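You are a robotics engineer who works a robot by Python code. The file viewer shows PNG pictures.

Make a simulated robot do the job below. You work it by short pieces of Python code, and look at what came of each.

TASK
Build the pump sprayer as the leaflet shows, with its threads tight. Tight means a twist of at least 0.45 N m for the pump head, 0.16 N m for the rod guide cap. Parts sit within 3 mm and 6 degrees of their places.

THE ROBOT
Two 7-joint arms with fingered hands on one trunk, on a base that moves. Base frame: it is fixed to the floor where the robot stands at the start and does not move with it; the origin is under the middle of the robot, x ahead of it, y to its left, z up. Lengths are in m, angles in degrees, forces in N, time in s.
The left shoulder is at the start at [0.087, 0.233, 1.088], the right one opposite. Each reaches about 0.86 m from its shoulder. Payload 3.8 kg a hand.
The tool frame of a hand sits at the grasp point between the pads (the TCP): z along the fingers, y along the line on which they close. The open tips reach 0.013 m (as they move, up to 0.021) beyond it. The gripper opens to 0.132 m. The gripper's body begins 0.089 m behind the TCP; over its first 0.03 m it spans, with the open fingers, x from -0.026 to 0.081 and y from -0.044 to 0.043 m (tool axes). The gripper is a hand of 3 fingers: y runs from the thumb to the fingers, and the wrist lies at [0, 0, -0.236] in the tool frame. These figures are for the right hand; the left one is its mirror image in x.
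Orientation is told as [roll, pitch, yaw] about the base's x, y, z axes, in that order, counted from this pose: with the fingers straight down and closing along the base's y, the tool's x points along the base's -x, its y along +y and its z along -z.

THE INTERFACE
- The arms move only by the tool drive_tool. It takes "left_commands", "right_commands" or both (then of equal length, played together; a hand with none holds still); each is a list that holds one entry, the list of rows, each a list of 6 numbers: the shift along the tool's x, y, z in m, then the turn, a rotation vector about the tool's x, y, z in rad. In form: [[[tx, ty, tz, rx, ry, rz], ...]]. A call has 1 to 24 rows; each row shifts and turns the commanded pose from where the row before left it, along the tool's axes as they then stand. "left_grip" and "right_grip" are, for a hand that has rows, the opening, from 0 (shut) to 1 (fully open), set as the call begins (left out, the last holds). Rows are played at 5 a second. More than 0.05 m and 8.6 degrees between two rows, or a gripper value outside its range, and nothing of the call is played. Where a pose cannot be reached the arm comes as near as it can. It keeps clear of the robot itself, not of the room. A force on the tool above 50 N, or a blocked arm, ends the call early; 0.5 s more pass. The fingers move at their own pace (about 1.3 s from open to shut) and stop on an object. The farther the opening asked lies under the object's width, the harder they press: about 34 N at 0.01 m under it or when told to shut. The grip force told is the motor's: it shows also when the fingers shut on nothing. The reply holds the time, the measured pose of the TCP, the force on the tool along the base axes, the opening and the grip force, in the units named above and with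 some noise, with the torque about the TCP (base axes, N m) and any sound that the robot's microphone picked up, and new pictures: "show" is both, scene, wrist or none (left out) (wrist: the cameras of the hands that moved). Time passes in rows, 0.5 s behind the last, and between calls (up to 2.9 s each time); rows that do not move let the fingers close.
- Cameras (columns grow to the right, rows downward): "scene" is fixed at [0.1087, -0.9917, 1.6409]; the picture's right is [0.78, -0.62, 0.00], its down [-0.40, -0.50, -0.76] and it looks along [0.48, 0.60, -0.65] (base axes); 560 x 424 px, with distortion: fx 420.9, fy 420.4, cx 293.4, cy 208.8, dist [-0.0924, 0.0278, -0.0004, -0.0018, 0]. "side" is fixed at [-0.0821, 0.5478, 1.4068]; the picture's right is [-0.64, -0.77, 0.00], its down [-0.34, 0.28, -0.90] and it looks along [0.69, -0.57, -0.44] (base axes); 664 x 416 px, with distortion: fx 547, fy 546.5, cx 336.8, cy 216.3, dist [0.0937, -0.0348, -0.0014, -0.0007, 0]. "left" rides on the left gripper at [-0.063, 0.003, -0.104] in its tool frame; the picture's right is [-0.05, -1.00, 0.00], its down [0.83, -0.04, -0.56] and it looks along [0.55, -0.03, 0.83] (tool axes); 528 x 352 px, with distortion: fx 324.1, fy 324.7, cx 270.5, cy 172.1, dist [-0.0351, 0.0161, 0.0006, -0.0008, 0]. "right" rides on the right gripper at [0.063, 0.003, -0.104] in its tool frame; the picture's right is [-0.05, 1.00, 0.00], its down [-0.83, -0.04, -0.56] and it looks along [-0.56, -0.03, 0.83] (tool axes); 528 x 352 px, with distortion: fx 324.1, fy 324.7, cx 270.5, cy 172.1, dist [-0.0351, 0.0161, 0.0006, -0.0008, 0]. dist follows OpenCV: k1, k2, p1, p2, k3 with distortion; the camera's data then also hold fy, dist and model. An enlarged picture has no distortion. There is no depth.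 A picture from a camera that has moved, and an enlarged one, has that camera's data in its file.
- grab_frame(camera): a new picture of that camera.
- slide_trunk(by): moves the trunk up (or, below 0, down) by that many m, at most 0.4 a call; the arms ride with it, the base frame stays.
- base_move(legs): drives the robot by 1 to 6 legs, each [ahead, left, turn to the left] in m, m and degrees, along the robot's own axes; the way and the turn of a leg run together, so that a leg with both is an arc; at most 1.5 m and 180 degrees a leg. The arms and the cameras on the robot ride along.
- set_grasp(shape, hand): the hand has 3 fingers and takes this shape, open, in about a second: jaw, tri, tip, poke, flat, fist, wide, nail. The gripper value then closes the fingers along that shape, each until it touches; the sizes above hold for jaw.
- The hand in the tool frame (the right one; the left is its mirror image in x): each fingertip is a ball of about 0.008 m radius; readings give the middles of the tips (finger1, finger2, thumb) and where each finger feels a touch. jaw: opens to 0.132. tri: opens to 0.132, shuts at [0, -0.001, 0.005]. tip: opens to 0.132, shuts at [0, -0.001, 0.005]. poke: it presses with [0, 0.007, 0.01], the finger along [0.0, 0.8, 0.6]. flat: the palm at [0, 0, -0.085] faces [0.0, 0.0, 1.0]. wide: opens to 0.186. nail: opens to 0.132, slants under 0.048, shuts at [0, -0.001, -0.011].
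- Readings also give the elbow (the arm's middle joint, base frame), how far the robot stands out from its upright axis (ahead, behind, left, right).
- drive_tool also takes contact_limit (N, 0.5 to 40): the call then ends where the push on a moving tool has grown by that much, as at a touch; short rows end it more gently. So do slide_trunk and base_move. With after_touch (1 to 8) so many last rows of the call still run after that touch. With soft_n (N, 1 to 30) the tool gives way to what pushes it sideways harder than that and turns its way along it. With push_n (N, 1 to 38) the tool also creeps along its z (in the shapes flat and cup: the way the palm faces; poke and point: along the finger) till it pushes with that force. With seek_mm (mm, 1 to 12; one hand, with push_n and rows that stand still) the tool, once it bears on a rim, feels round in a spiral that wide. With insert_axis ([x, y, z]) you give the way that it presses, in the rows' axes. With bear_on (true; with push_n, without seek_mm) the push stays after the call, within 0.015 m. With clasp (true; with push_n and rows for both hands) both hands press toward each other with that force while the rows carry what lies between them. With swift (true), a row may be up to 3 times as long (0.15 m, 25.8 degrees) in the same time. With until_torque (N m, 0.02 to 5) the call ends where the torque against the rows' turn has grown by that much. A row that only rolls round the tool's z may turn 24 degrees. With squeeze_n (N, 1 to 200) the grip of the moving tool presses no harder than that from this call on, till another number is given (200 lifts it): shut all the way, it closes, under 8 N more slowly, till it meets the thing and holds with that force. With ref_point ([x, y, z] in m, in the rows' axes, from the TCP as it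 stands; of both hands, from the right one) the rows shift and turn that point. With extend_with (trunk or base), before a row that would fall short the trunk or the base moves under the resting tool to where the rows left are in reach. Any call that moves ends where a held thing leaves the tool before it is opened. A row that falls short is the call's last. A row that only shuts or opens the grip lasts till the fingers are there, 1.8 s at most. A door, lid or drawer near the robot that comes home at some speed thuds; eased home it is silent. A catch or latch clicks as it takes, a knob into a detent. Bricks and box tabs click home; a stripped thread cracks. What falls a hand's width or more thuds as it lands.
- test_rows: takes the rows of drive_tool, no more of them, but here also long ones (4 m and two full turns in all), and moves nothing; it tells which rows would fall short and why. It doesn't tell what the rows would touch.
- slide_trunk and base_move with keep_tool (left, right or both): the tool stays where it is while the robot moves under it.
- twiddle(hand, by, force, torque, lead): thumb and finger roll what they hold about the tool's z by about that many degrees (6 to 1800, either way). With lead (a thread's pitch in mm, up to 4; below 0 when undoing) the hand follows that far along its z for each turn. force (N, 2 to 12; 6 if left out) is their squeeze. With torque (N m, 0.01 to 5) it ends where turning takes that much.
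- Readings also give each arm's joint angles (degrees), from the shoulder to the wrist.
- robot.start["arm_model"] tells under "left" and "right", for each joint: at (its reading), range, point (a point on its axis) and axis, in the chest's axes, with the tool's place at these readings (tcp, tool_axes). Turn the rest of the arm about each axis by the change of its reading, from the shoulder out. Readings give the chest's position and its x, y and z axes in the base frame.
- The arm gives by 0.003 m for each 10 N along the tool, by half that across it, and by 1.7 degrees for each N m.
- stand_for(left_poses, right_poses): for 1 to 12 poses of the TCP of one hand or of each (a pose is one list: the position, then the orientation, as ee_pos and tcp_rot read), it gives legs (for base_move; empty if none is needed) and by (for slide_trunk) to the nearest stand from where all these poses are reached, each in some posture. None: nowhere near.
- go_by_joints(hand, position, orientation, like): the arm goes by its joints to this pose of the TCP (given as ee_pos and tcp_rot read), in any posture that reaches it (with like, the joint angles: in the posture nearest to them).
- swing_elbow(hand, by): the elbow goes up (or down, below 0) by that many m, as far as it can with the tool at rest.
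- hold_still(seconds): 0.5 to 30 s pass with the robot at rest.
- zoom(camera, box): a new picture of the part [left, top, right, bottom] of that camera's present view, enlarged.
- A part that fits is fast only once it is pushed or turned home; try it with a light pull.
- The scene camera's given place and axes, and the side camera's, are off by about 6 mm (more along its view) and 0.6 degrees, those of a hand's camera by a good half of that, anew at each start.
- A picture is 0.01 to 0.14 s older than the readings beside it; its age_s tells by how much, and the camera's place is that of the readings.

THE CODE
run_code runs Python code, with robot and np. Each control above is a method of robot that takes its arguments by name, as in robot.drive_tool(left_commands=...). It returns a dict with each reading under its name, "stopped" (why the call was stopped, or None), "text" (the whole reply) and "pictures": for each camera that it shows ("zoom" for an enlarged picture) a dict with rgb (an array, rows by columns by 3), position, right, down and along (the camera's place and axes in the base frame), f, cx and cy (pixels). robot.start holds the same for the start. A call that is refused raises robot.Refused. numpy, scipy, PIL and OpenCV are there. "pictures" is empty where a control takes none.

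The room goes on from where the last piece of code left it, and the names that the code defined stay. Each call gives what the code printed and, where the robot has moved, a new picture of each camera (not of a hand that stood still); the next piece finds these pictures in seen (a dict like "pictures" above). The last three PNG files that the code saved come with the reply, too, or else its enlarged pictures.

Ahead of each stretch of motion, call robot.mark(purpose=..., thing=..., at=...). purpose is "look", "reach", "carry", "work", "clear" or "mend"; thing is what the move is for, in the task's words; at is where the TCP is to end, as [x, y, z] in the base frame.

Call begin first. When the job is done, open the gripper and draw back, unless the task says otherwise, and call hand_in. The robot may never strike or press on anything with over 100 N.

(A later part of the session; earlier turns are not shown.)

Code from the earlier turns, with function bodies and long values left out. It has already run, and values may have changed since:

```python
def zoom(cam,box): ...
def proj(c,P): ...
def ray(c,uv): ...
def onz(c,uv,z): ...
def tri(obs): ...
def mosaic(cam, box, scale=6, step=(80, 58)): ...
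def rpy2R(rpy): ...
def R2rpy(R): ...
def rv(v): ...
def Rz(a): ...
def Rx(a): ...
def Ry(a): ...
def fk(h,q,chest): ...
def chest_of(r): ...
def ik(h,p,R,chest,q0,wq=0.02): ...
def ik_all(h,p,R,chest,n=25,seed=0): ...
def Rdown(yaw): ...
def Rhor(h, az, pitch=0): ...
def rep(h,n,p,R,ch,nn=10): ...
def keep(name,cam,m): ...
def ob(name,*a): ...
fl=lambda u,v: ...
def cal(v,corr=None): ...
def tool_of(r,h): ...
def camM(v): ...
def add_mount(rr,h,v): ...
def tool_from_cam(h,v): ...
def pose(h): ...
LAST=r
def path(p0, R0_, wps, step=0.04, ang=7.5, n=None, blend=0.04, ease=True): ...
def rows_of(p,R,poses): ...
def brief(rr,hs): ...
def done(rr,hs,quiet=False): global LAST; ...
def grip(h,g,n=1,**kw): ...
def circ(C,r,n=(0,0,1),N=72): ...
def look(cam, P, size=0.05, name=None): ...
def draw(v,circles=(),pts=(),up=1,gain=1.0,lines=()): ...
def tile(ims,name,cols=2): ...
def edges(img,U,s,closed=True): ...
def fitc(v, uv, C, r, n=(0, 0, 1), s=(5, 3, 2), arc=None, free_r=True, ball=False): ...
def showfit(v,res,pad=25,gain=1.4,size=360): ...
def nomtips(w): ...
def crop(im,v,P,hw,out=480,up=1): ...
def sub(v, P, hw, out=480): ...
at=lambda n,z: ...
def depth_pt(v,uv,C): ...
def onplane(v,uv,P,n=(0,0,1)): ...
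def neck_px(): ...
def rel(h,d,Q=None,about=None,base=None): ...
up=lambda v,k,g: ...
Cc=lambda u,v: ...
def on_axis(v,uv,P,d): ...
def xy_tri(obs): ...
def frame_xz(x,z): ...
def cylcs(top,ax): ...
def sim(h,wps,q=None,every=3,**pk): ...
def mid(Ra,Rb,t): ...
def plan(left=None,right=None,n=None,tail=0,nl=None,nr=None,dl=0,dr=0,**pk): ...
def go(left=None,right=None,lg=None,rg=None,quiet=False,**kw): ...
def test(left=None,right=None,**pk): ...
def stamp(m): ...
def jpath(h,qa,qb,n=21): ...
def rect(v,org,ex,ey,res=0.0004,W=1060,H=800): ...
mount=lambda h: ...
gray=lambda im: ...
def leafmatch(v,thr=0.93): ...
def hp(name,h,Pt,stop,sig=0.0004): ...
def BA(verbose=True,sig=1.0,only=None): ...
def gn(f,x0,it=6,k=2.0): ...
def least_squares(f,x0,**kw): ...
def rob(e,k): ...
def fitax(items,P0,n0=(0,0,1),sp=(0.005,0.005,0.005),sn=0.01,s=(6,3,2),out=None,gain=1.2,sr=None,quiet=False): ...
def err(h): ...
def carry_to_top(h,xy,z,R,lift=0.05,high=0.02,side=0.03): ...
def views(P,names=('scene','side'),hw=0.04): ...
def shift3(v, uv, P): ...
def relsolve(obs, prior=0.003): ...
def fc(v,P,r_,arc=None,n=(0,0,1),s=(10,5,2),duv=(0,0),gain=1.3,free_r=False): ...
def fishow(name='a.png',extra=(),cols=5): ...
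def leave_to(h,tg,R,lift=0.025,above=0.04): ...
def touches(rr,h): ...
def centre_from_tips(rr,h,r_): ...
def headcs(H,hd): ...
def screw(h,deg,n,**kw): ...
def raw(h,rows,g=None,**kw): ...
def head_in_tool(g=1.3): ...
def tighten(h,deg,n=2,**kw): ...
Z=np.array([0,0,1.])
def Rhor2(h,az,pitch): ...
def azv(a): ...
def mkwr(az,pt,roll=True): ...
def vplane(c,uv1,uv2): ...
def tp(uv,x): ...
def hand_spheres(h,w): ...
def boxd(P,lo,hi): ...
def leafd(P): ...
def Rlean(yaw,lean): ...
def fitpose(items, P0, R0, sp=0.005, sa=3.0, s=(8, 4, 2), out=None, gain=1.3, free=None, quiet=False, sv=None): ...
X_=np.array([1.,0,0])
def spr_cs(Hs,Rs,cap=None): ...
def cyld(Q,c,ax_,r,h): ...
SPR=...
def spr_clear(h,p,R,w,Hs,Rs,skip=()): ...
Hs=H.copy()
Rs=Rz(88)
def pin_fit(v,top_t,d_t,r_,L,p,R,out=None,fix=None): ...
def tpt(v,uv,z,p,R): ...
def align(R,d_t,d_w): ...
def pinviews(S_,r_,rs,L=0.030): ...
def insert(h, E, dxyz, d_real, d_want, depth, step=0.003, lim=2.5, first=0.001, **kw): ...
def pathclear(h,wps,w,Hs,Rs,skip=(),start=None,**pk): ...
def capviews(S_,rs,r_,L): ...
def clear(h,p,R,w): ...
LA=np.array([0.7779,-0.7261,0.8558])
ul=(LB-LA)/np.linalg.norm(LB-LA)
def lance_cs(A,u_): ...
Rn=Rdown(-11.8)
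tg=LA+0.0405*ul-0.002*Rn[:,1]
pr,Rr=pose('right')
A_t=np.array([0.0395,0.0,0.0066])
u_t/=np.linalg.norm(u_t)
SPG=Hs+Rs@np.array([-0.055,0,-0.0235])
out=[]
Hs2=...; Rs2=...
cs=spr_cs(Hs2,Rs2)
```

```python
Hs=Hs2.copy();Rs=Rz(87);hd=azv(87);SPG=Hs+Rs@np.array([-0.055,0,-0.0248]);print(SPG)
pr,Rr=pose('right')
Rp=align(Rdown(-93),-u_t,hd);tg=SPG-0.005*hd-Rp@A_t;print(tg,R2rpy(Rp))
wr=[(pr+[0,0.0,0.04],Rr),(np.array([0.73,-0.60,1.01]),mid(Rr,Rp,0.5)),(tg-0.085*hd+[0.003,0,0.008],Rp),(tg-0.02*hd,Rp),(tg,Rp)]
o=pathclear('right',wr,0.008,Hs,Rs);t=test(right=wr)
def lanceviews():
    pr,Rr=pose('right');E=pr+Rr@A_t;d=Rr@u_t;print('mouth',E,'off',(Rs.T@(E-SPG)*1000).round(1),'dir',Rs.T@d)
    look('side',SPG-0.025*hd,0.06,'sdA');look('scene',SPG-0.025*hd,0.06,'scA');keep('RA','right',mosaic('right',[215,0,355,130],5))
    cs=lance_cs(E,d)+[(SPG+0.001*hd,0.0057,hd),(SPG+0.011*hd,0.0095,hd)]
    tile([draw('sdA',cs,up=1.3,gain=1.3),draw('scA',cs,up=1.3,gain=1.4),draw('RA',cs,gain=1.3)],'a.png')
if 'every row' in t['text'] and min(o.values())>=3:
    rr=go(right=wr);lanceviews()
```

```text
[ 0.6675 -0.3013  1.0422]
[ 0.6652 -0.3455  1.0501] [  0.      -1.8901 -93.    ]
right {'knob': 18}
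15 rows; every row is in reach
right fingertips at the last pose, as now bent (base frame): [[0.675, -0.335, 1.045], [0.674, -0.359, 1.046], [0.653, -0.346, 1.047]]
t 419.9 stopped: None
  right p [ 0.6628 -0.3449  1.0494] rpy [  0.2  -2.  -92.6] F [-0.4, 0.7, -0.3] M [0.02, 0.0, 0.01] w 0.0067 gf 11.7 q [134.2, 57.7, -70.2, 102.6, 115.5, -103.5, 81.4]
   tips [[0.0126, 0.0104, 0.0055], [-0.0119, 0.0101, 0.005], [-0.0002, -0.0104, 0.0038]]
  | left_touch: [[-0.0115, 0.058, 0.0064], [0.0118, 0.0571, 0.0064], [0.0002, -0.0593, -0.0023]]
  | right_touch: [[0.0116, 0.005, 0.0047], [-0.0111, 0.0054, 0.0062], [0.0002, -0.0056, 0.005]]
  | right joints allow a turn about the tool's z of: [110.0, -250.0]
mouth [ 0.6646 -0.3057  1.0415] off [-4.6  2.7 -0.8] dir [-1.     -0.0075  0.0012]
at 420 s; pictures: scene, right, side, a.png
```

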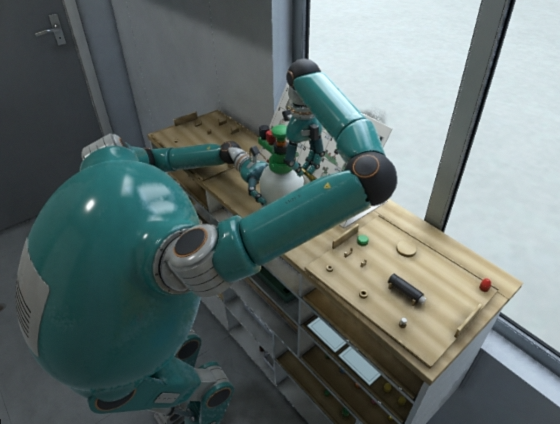

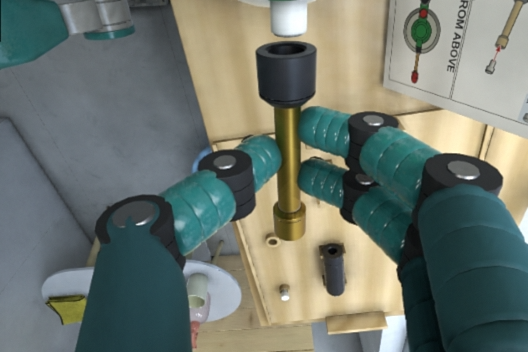

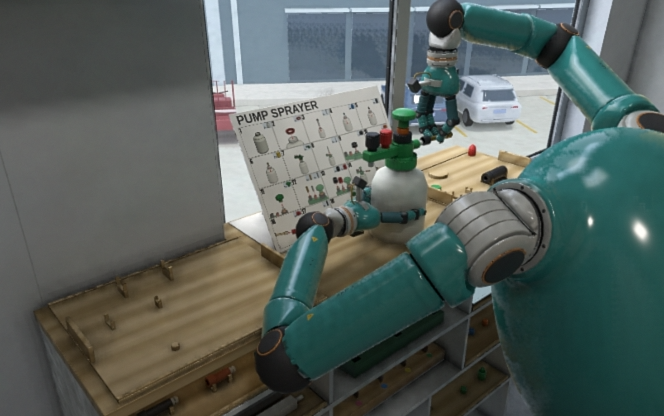

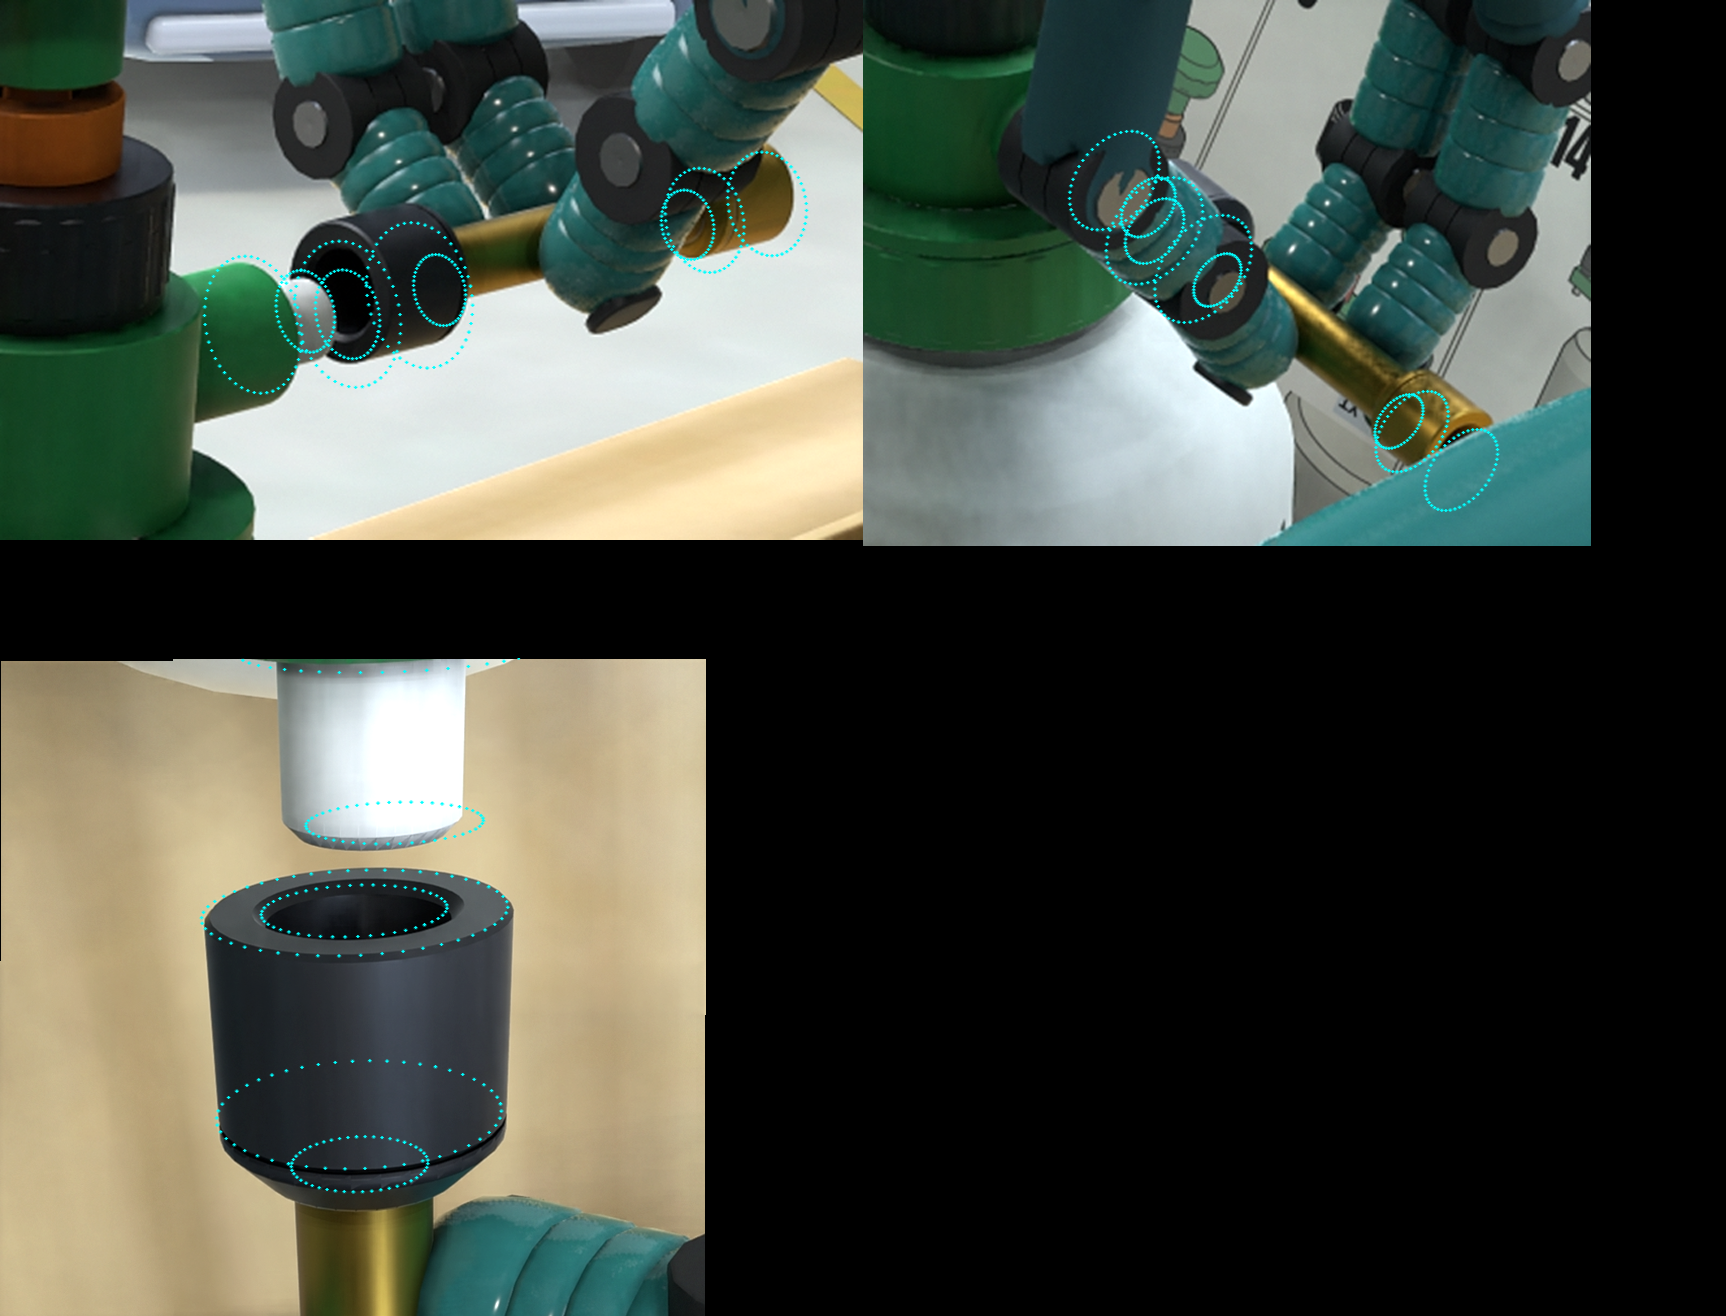

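```python
robot.mark(purpose='work',thing='lance',at=[0.666,-0.33,1.047])
pr,Rr=pose('right');E=pr+Rr@A_t;d=-Rr@u_t+[0,0,0.019]
rr=insert('right',E,[0.00095,0,-0.00305],d,hd,0.021,step=0.003,lim=6,first=0.0005)
print(rr['left_ft_force'],rr['left_moment']);lanceviews()
```

```text
t 421.9 stopped: None
  right p [ 0.6656 -0.3245  1.0484] rpy [  0.1  -2.9 -93.5] F [0.3, -4.1, -0.2] M [-0.03, -0.03, 0.03] w 0.0063 gf 11.5 q [135.1, 53.8, -70.8, 99.9, 115.1, -104.0, 83.4]
   tips [[0.0122, 0.0112, 0.005], [-0.0119, 0.0101, 0.005], [-0.0002, -0.0104, 0.0038]]
  | left_touch: [[-0.0119, 0.0572, 0.006], [0.0113, 0.0583, 0.0064], [0.0001, -0.0587, -0.0033]]
  | right_touch: [[0.0113, 0.0042, 0.005], [-0.0112, 0.0051, 0.006], [0.0001, -0.0045, 0.0052]]
  | right joints allow a turn about the tool's z of: [100.0, -260.0]
  went along 20.5 mm
[-0.8, 4.4, 2.6] [-0.06, 0.03, 0.02]
mouth [ 0.668  -0.2855  1.0398] off [15.8  0.3 -2.4] dir [-0.9998  0.0087  0.0173]
at 422 s; pictures: scene, right, side, a.png
```

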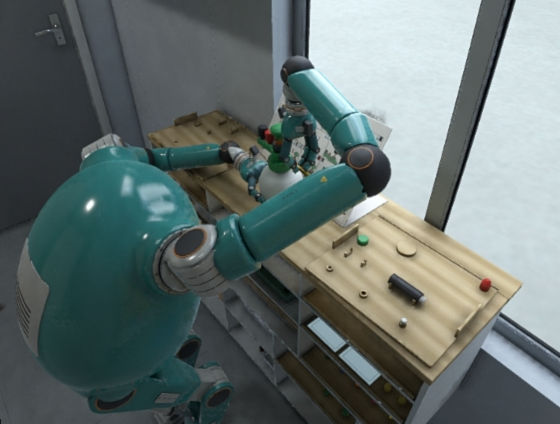

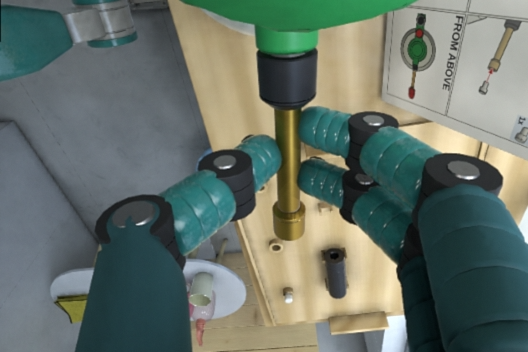

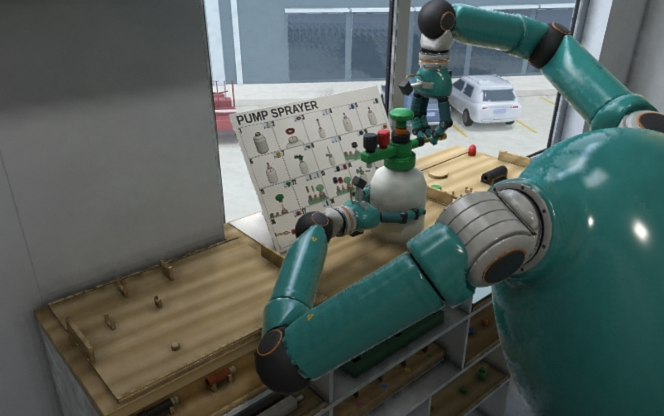

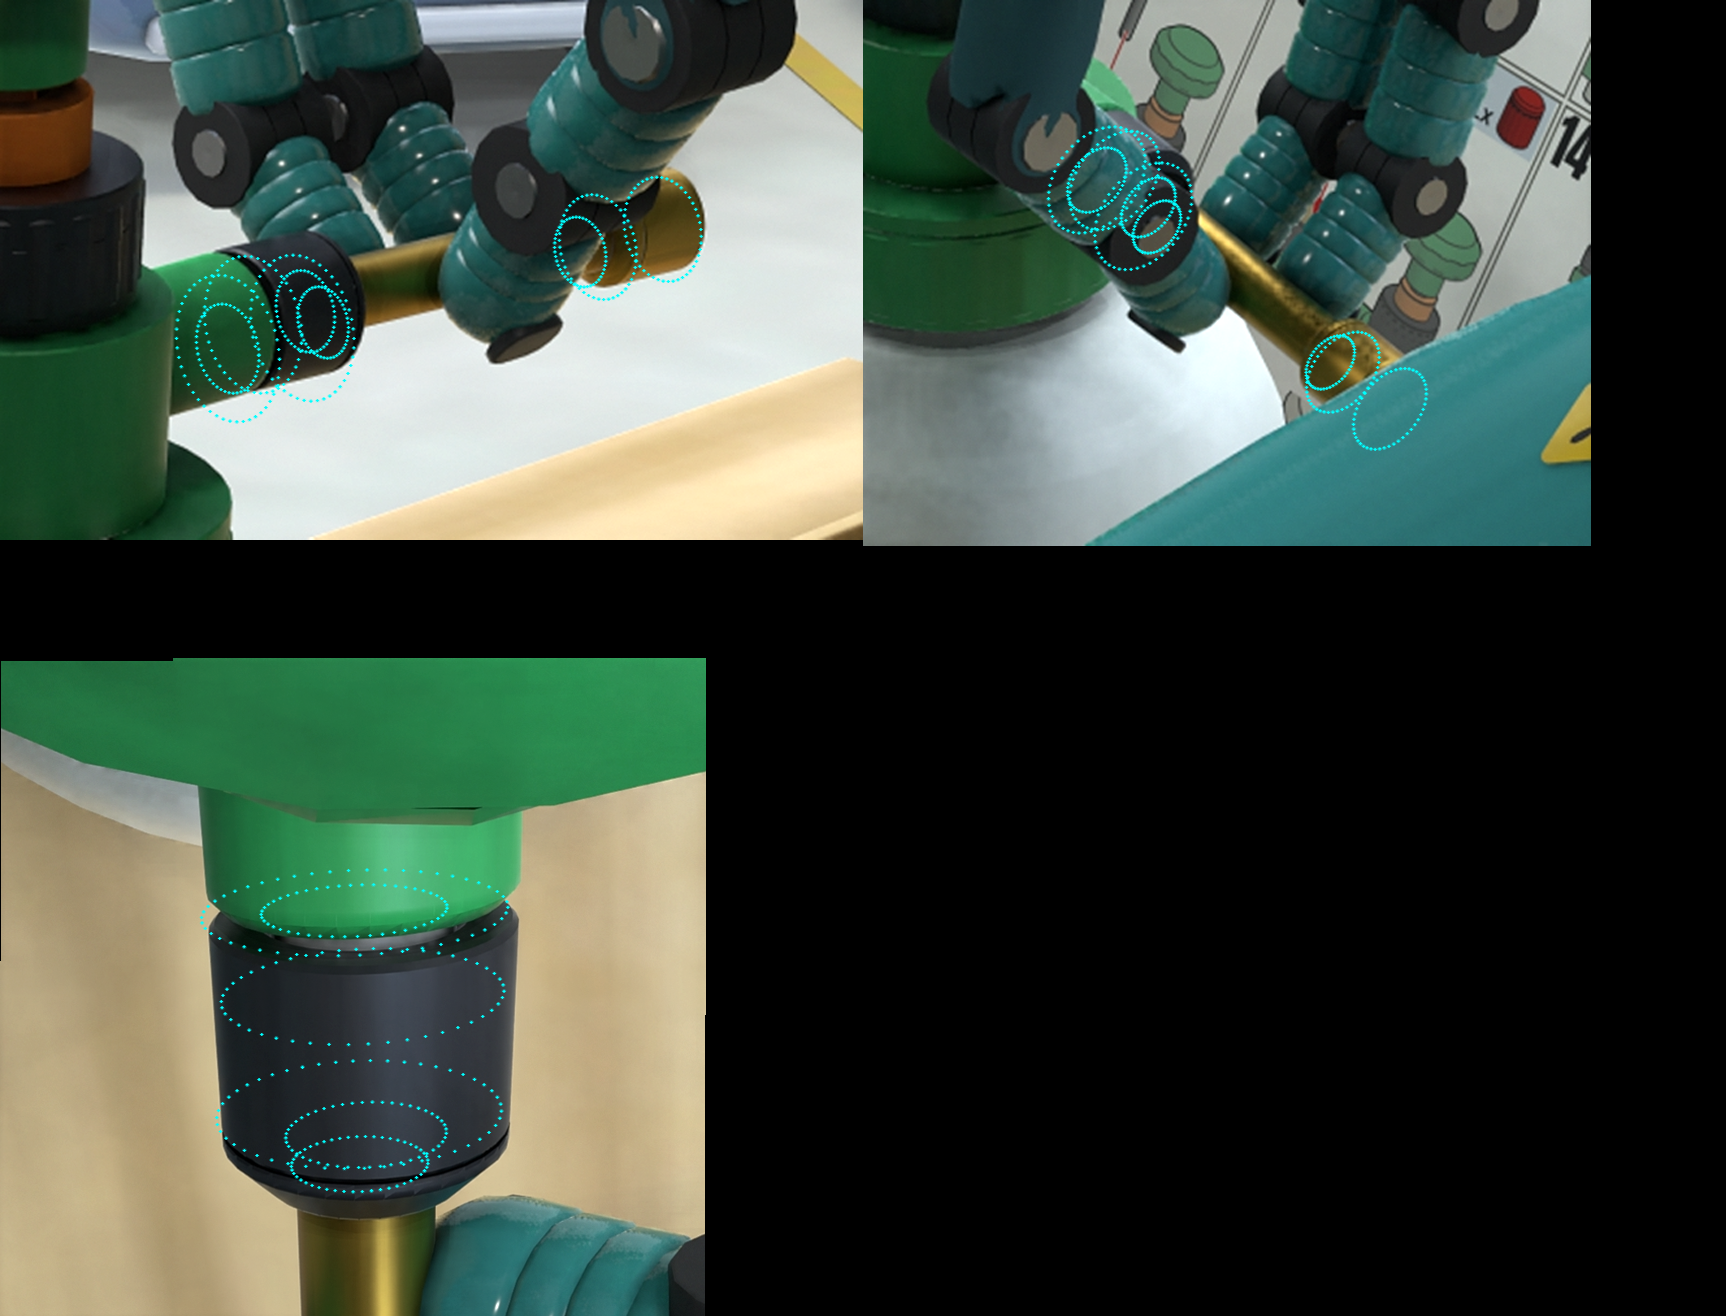

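```python
p0=pose('right');rows=rows_of(*p0,[rel('right',(hd*0.0015+Z*0.0005)*k,base=p0) for k in range(1,4)])
rr=raw('right',rows+[[0]*6]*2,contact_limit=6)
print(rr['left_ft_force'],rr['left_moment']);lanceviews()
```

```text
t 423.1 stopped: None
  right p [ 0.6645 -0.3224  1.0512] rpy [  0.2  -3.  -93.6] F [0.3, -6.1, 2.6] M [-0.08, 0.0, 0.05] w 0.0067 gf 12.3 q [135.4, 53.1, -70.8, 99.3, 115.1, -104.2, 83.6]
   tips [[0.012, 0.0105, 0.0045], [-0.0119, 0.0101, 0.005], [-0.0002, -0.0104, 0.0038]]
  | left_mean force: [-0.83, 6.62, 2.94]
  | left_touch: [[-0.0127, 0.0578, 0.0059], [0.0106, 0.0584, 0.0063], [0.0003, -0.0588, -0.0032]]
  | right_mean force: [0.96, -6.27, 2.63]
  | right_touch: [[0.011, 0.0049, 0.0047], [-0.012, 0.0046, 0.0054], [-0.0001, -0.0056, 0.0049]]
  | right joints allow a turn about the tool's z of: [100.0, -260.0]
  | heard: snap
[-0.9, 7.3, 3.1] [-0.08, -0.02, -0.03]
mouth [ 0.6669 -0.2833  1.0426] off [17.9  1.5  0.3] dir [-0.9998  0.0096  0.0185]
at 423 s; pictures: scene, right, side, a.png
```

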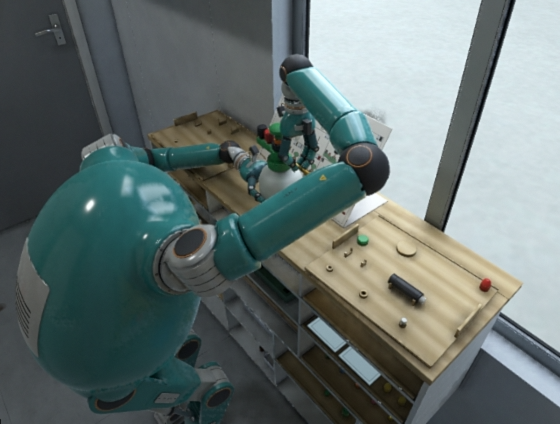

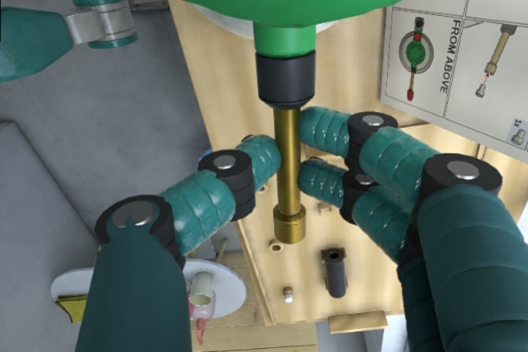

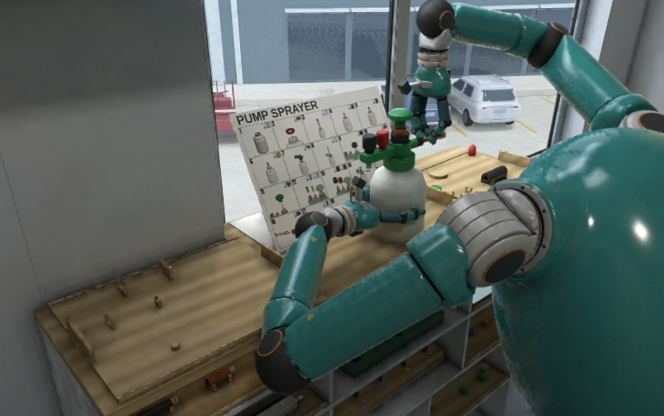

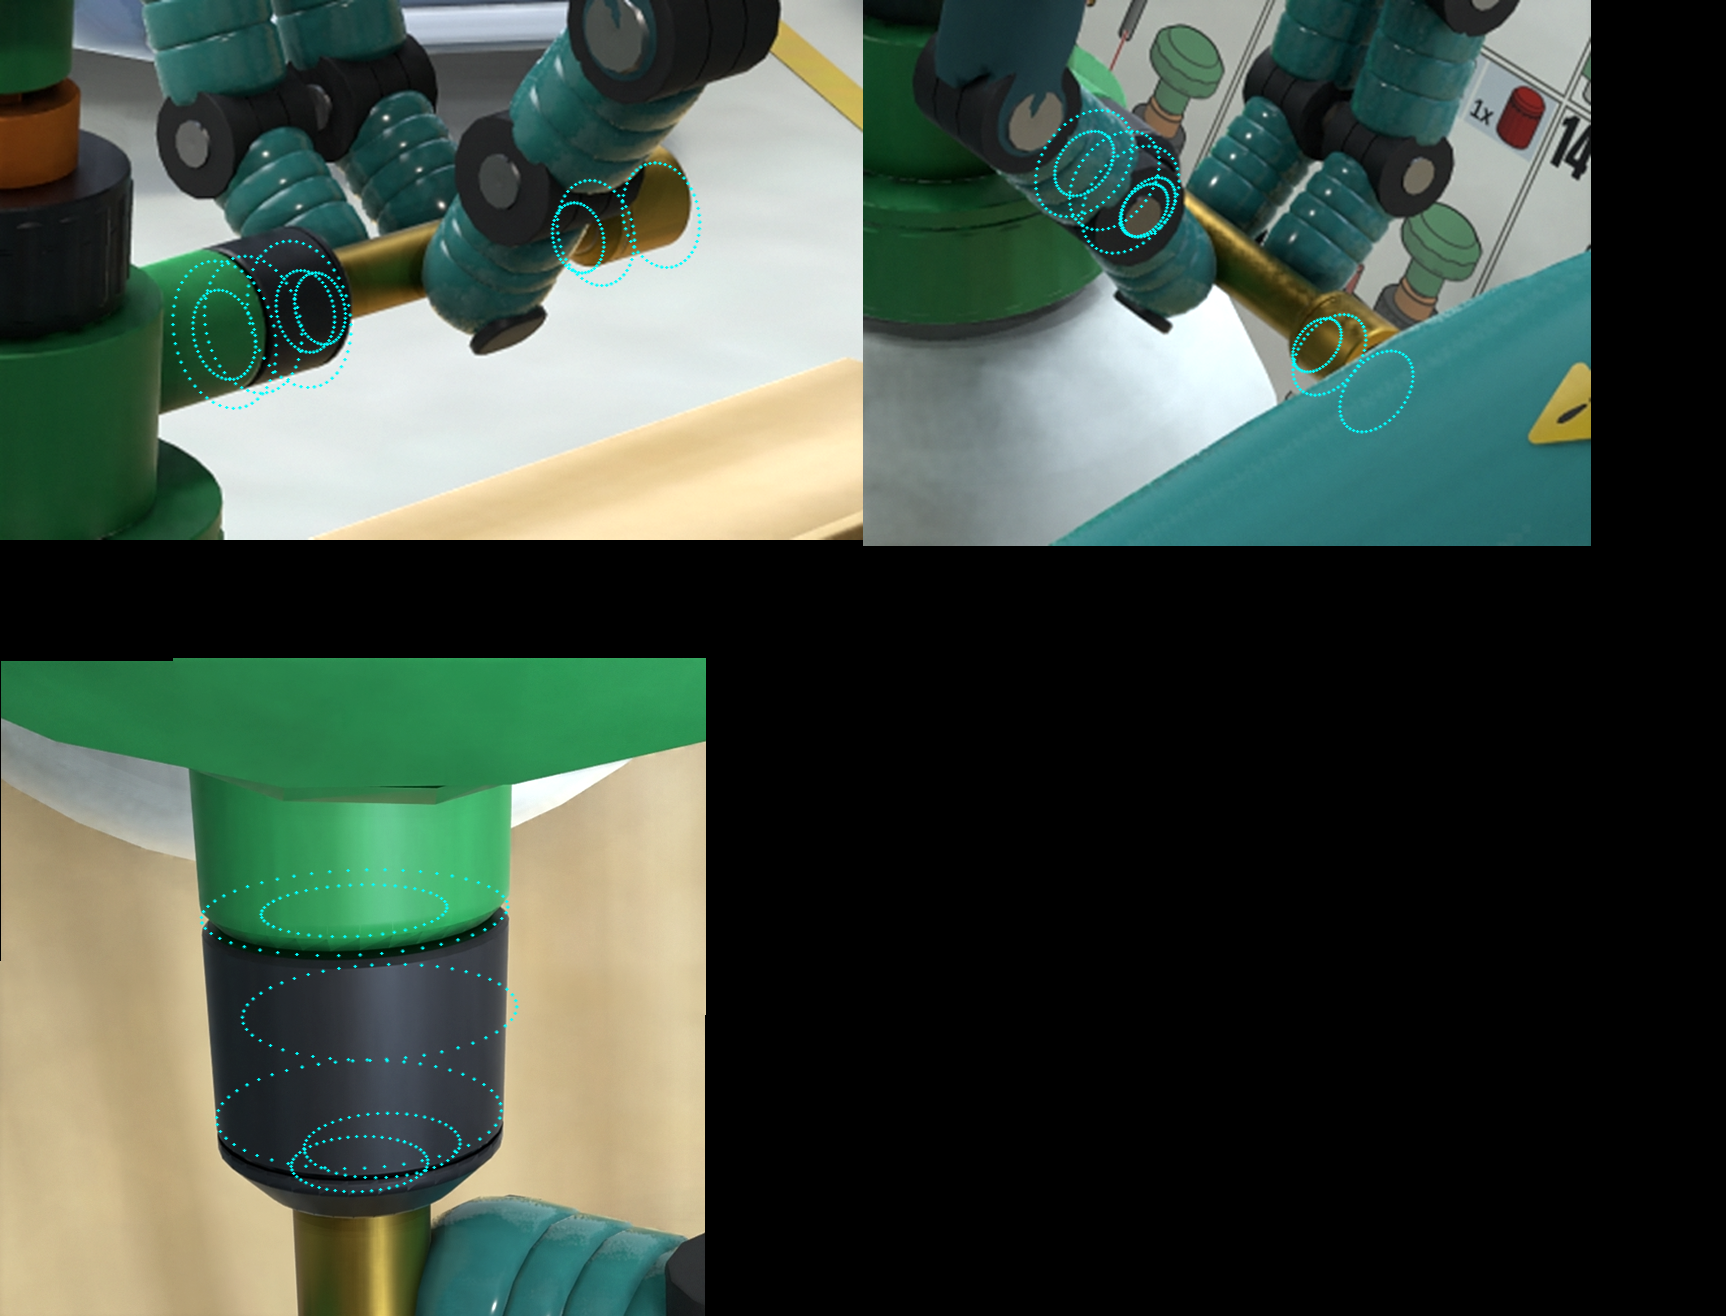

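```python
print(pose('right')); print(pose('left'))
print(SPR)
print(LAST['text'] if isinstance(LAST,dict) and 'text' in LAST else LAST)
```

```text
(array([ 0.6645, -0.3224,  1.0512]), array([[ 0.062 ,  0.9981, -0.0002],
       [ 0.9967, -0.0619, -0.0516],
       [-0.0515,  0.003 , -0.9987]]))
(array([ 0.6711, -0.2383,  0.9181]), array([[-0.0013,  0.9976,  0.0699],
       [ 0.0643,  0.0699, -0.9955],
       [-0.9979,  0.0032, -0.0643]]))
{'bottle': ([0, 0, -0.1665], array([0., 0., 1.]), 0.06, 0.06), 'sh1': ([0, 0, -0.098], array([0., 0., 1.]), 0.055, 0.009), 'sh2': ([0, 0, -0.082], array([0., 0., 1.]), 0.045, 0.008), 'sh3': ([0, 0, -0.07], array([0., 0., 1.]), 0.034, 0.006), 'collar': ([0, 0, -0.053], array([0., 0., 1.]), 0.033, 0.012), 'body': ([0, 0, -0.027], array([0., 0., 1.]), 0.0235, 0.0145), 'gcap': ([0, 0, -0.003], array([0., 0., 1.]), 0.019, 0.0095), 'stem': ([0, 0, 0.022], array([0., 0., 1.]), 0.012, 0.016), 'knob': ([0, 0, 0.046], array([0., 0., 1.]), 0.024, 0.009), 'red': ([0.0466, 0, 0.005], array([0., 0., 1.]), 0.0125, 0.013), 'black': ([0.0807, 0, 0.004], array([0., 0., 1.]), 0.014, 0.012), 'under': ([0.081, 0, -0.043], array([0., 0., 1.]), 0.0058, 0.006), 'boss': ([-0.033, 0, -0.0235], array([1., 0., 0.]), 0.0095, 0.011), 'spig': ([-0.05, 0, -0.0235], array([1., 0., 0.]), 0.0058, 0.005)}
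time: 423.1
left_ee_pos: [0.6702, -0.2372, 0.9199]
left_tcp_rot: [3.8, -86.3, -89.8]
left_ft_force: [-0.9, 7.3, 3.1]
left_mean force: [-0.83, 6.62, 2.94]
left_moment: [-0.08, -0.02, -0.03]
left_gripper_width: 0.1117
left_grip_force: 29.9
left_shape: jaw
left_fingertips: [[-0.0121, 0.0628, 0.0058], [0.0119, 0.0631, 0.0056], [0.0004, -0.0651, 0.0038]]
left_touch: [[-0.0127, 0.0578, 0.0059], [0.0106, 0.0584, 0.0063], [0.0003, -0.0588, -0.0032]]
left_joint angles: [47.6, 53.9, -23.6, 116.7, -56.0, 40.4, -152.8]
left_elbow: [0.4468, 0.2013, 0.8734]
right_ee_pos: [0.667, -0.3226, 1.0522]
right_tcp_rot: [0.1, -3.1, -93.4]
right_ft_force: [0.3, -6.1, 2.6]
right_mean force: [0.96, -6.27, 2.63]
right_moment: [-0.08, 0.0, 0.05]
right_gripper_width: 0.0067
right_grip_force: 12.3
right_shape: jaw
right_fingertips: [[0.012, 0.0105, 0.0045], [-0.0119, 0.0101, 0.005], [-0.0002, -0.0104, 0.0038]]
right_touch: [[0.011, 0.0049, 0.0047], [-0.012, 0.0046, 0.0054], [-0.0001, -0.0056, 0.0049]]
right_joint angles: [135.4, 53.1, -70.8, 99.3, 115.1, -104.2, 83.6]
right_elbow: [0.5903, -0.5908, 1.2192]
right joints allow a turn about the tool's z of: [100.0, -260.0]
trunk travel left (down, up): [-0.37, 0.112]
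robot x, y, heading: [0.2213, -0.2574, -0.1]
stands out: [0.522, 0.28, 0.541, 0.393]
chest position: [0.2652, -0.2604, 1.071]
chest axes: [[0.8901, 0.0015, -0.4557], [-0.0016, 1.0, 0.0], [0.4557, 0.0007, 0.8901]]
heard: snap
at 423 s; pictures: none, as the robot has not moved
```

```python
pr,Rr=pose('right')
tgt=pr-0.010*hd+np.array([0,0,-0.0022])
robot.mark(purpose='work',thing='lance (light check pull)',at=list(tgt))
Rw=Rx(2.0)@Rr
print(R2rpy(Rr),R2rpy(Rw), (Rr@u_t),(Rw@u_t))
```

```text
[  0.1695  -2.952  -93.5571] [  0.0454  -0.9558 -93.5529] [-0.0619 -0.9979  0.0185] [-0.0619 -0.9979 -0.0163]
at 423 s; pictures: none, as the robot has not moved
```

```python
Rw=Rx(1.0)@Rr
ps=[(pr+(tgt-pr)*k/4,mid(Rr,Rw,k/4)) for k in range(1,5)]
rr=raw('right',rows_of(pr,Rr,ps)+[[0]*6]*2)
print(rr['right_mean force'] if 'right_mean force' in rr else '', rr['left_mean force'], rr['left_ee_pos'])
lanceviews()
```

```text
t 424.5 stopped: None
  right p [ 0.664  -0.3293  1.048 ] rpy [ -0.1  -1.7 -93.4] F [0.0, 1.0, -1.9] M [0.02, -0.03, 0.04] w 0.0067 gf 11.9 q [134.2, 55.3, -70.1, 100.9, 115.2, -103.2, 82.9]
   tips [[0.012, 0.0105, 0.0045], [-0.0119, 0.0101, 0.005], [-0.0002, -0.0104, 0.0038]]
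  | left_mean force: [-0.24, 0.47, 0.64]
  | left_touch: [[-0.0116, 0.0578, 0.0052], [0.0117, 0.0581, 0.0059], [0.0, -0.059, -0.0018]]
  | right_mean force: [0.15, 0.2, -2.02]
  | right_touch: [[0.0125, 0.0043, 0.0059], [-0.0116, 0.005, 0.005], [0.0004, -0.0053, 0.0049]]
  | right joints allow a turn about the tool's z of: [100.0, -260.0]
[0.15, 0.2, -2.02] [-0.24, 0.47, 0.64] [0.6706, -0.2397, 0.9183]
mouth [ 0.6663 -0.29    1.0402] off [11.2  1.8 -2. ] dir [-1.      0.0068 -0.004 ]
at 425 s; pictures: scene, right, side, a.png
```

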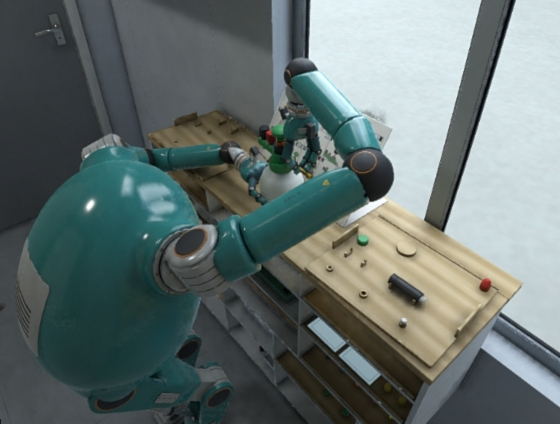

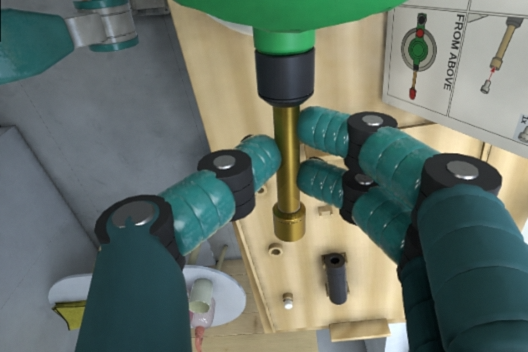

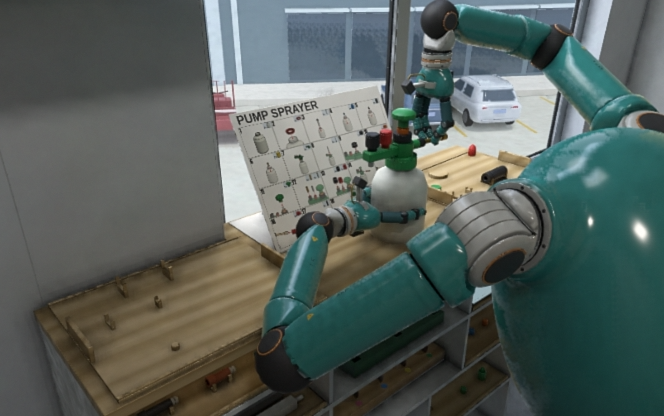

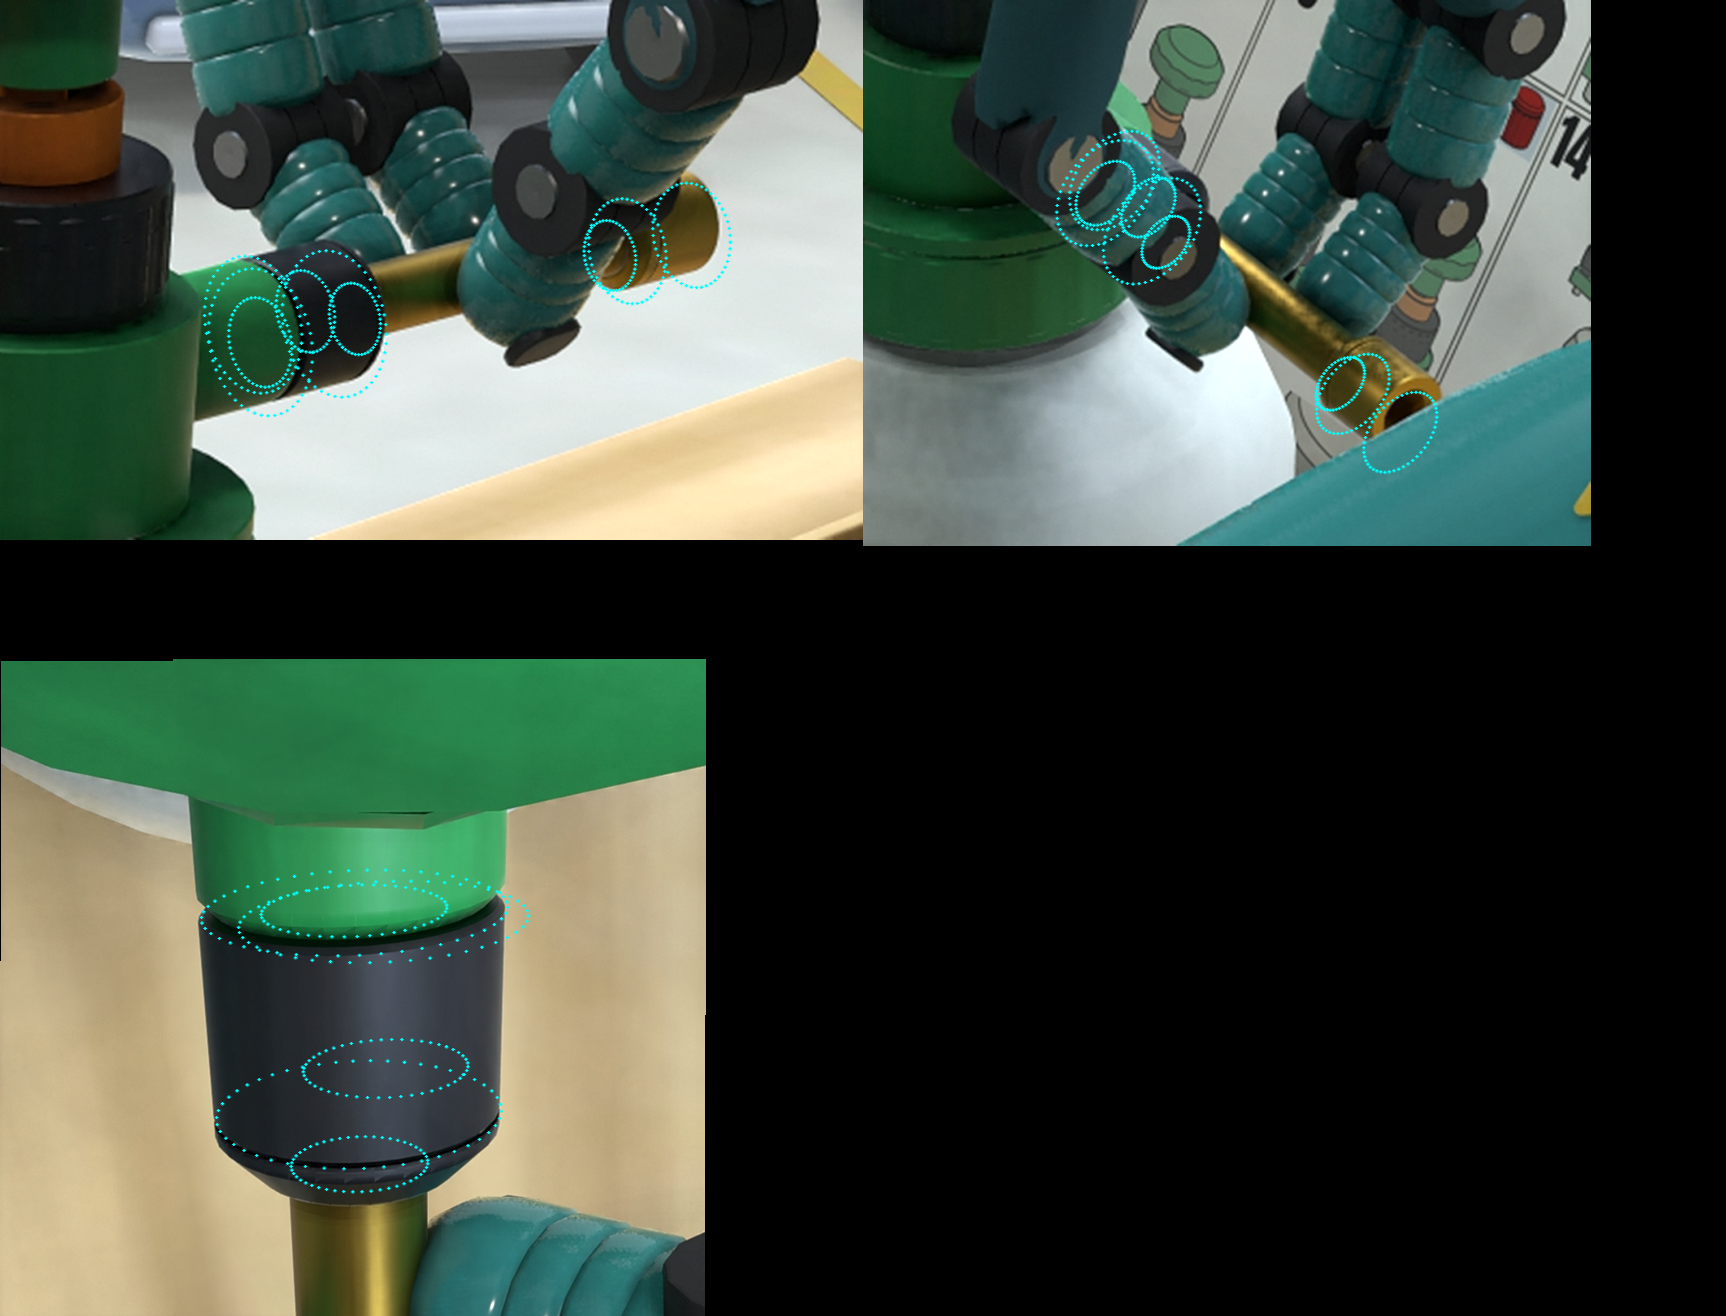

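```python
pr,Rr=pose('right')
tgt=pr-0.0035*hd+np.array([0,0,-0.0012])
rr=raw('right',rows_of(pr,Rr,[(pr+(tgt-pr)*k/2,Rr) for k in (1,2)])+[[0]*6]*2)
print(rr['left_ee_pos'])
lanceviews()
```

```text
t 425.4 stopped: None
  right p [ 0.665  -0.3311  1.0469] rpy [ -0.   -1.5 -93.3] F [0.9, 2.2, -1.8] M [0.05, 0.0, 0.02] w 0.0067 gf 11.7 q [134.0, 55.8, -70.0, 101.5, 115.1, -103.1, 82.9]
   tips [[0.012, 0.0105, 0.0045], [-0.0119, 0.0101, 0.005], [-0.0002, -0.0104, 0.0038]]
  | left_mean force: [-0.83, -2.79, 0.89]
  | left_touch: [[-0.012, 0.0572, 0.0064], [0.0123, 0.0574, 0.0063], [-0.0005, -0.059, -0.0014]]
  | right_mean force: [0.86, 2.9, -1.96]
  | right_touch: [[0.0122, 0.0053, 0.0038], [-0.0121, 0.0052, 0.0044], [0.0002, -0.0057, 0.0052]]
  | right joints allow a turn about the tool's z of: [100.0, -260.0]
[0.6701, -0.2412, 0.9183]
mouth [ 0.6673 -0.2919  1.0393] off [ 9.4  0.7 -3. ] dir [-1.      0.0061 -0.0063]
at 425 s; pictures: scene, side, a.png
```

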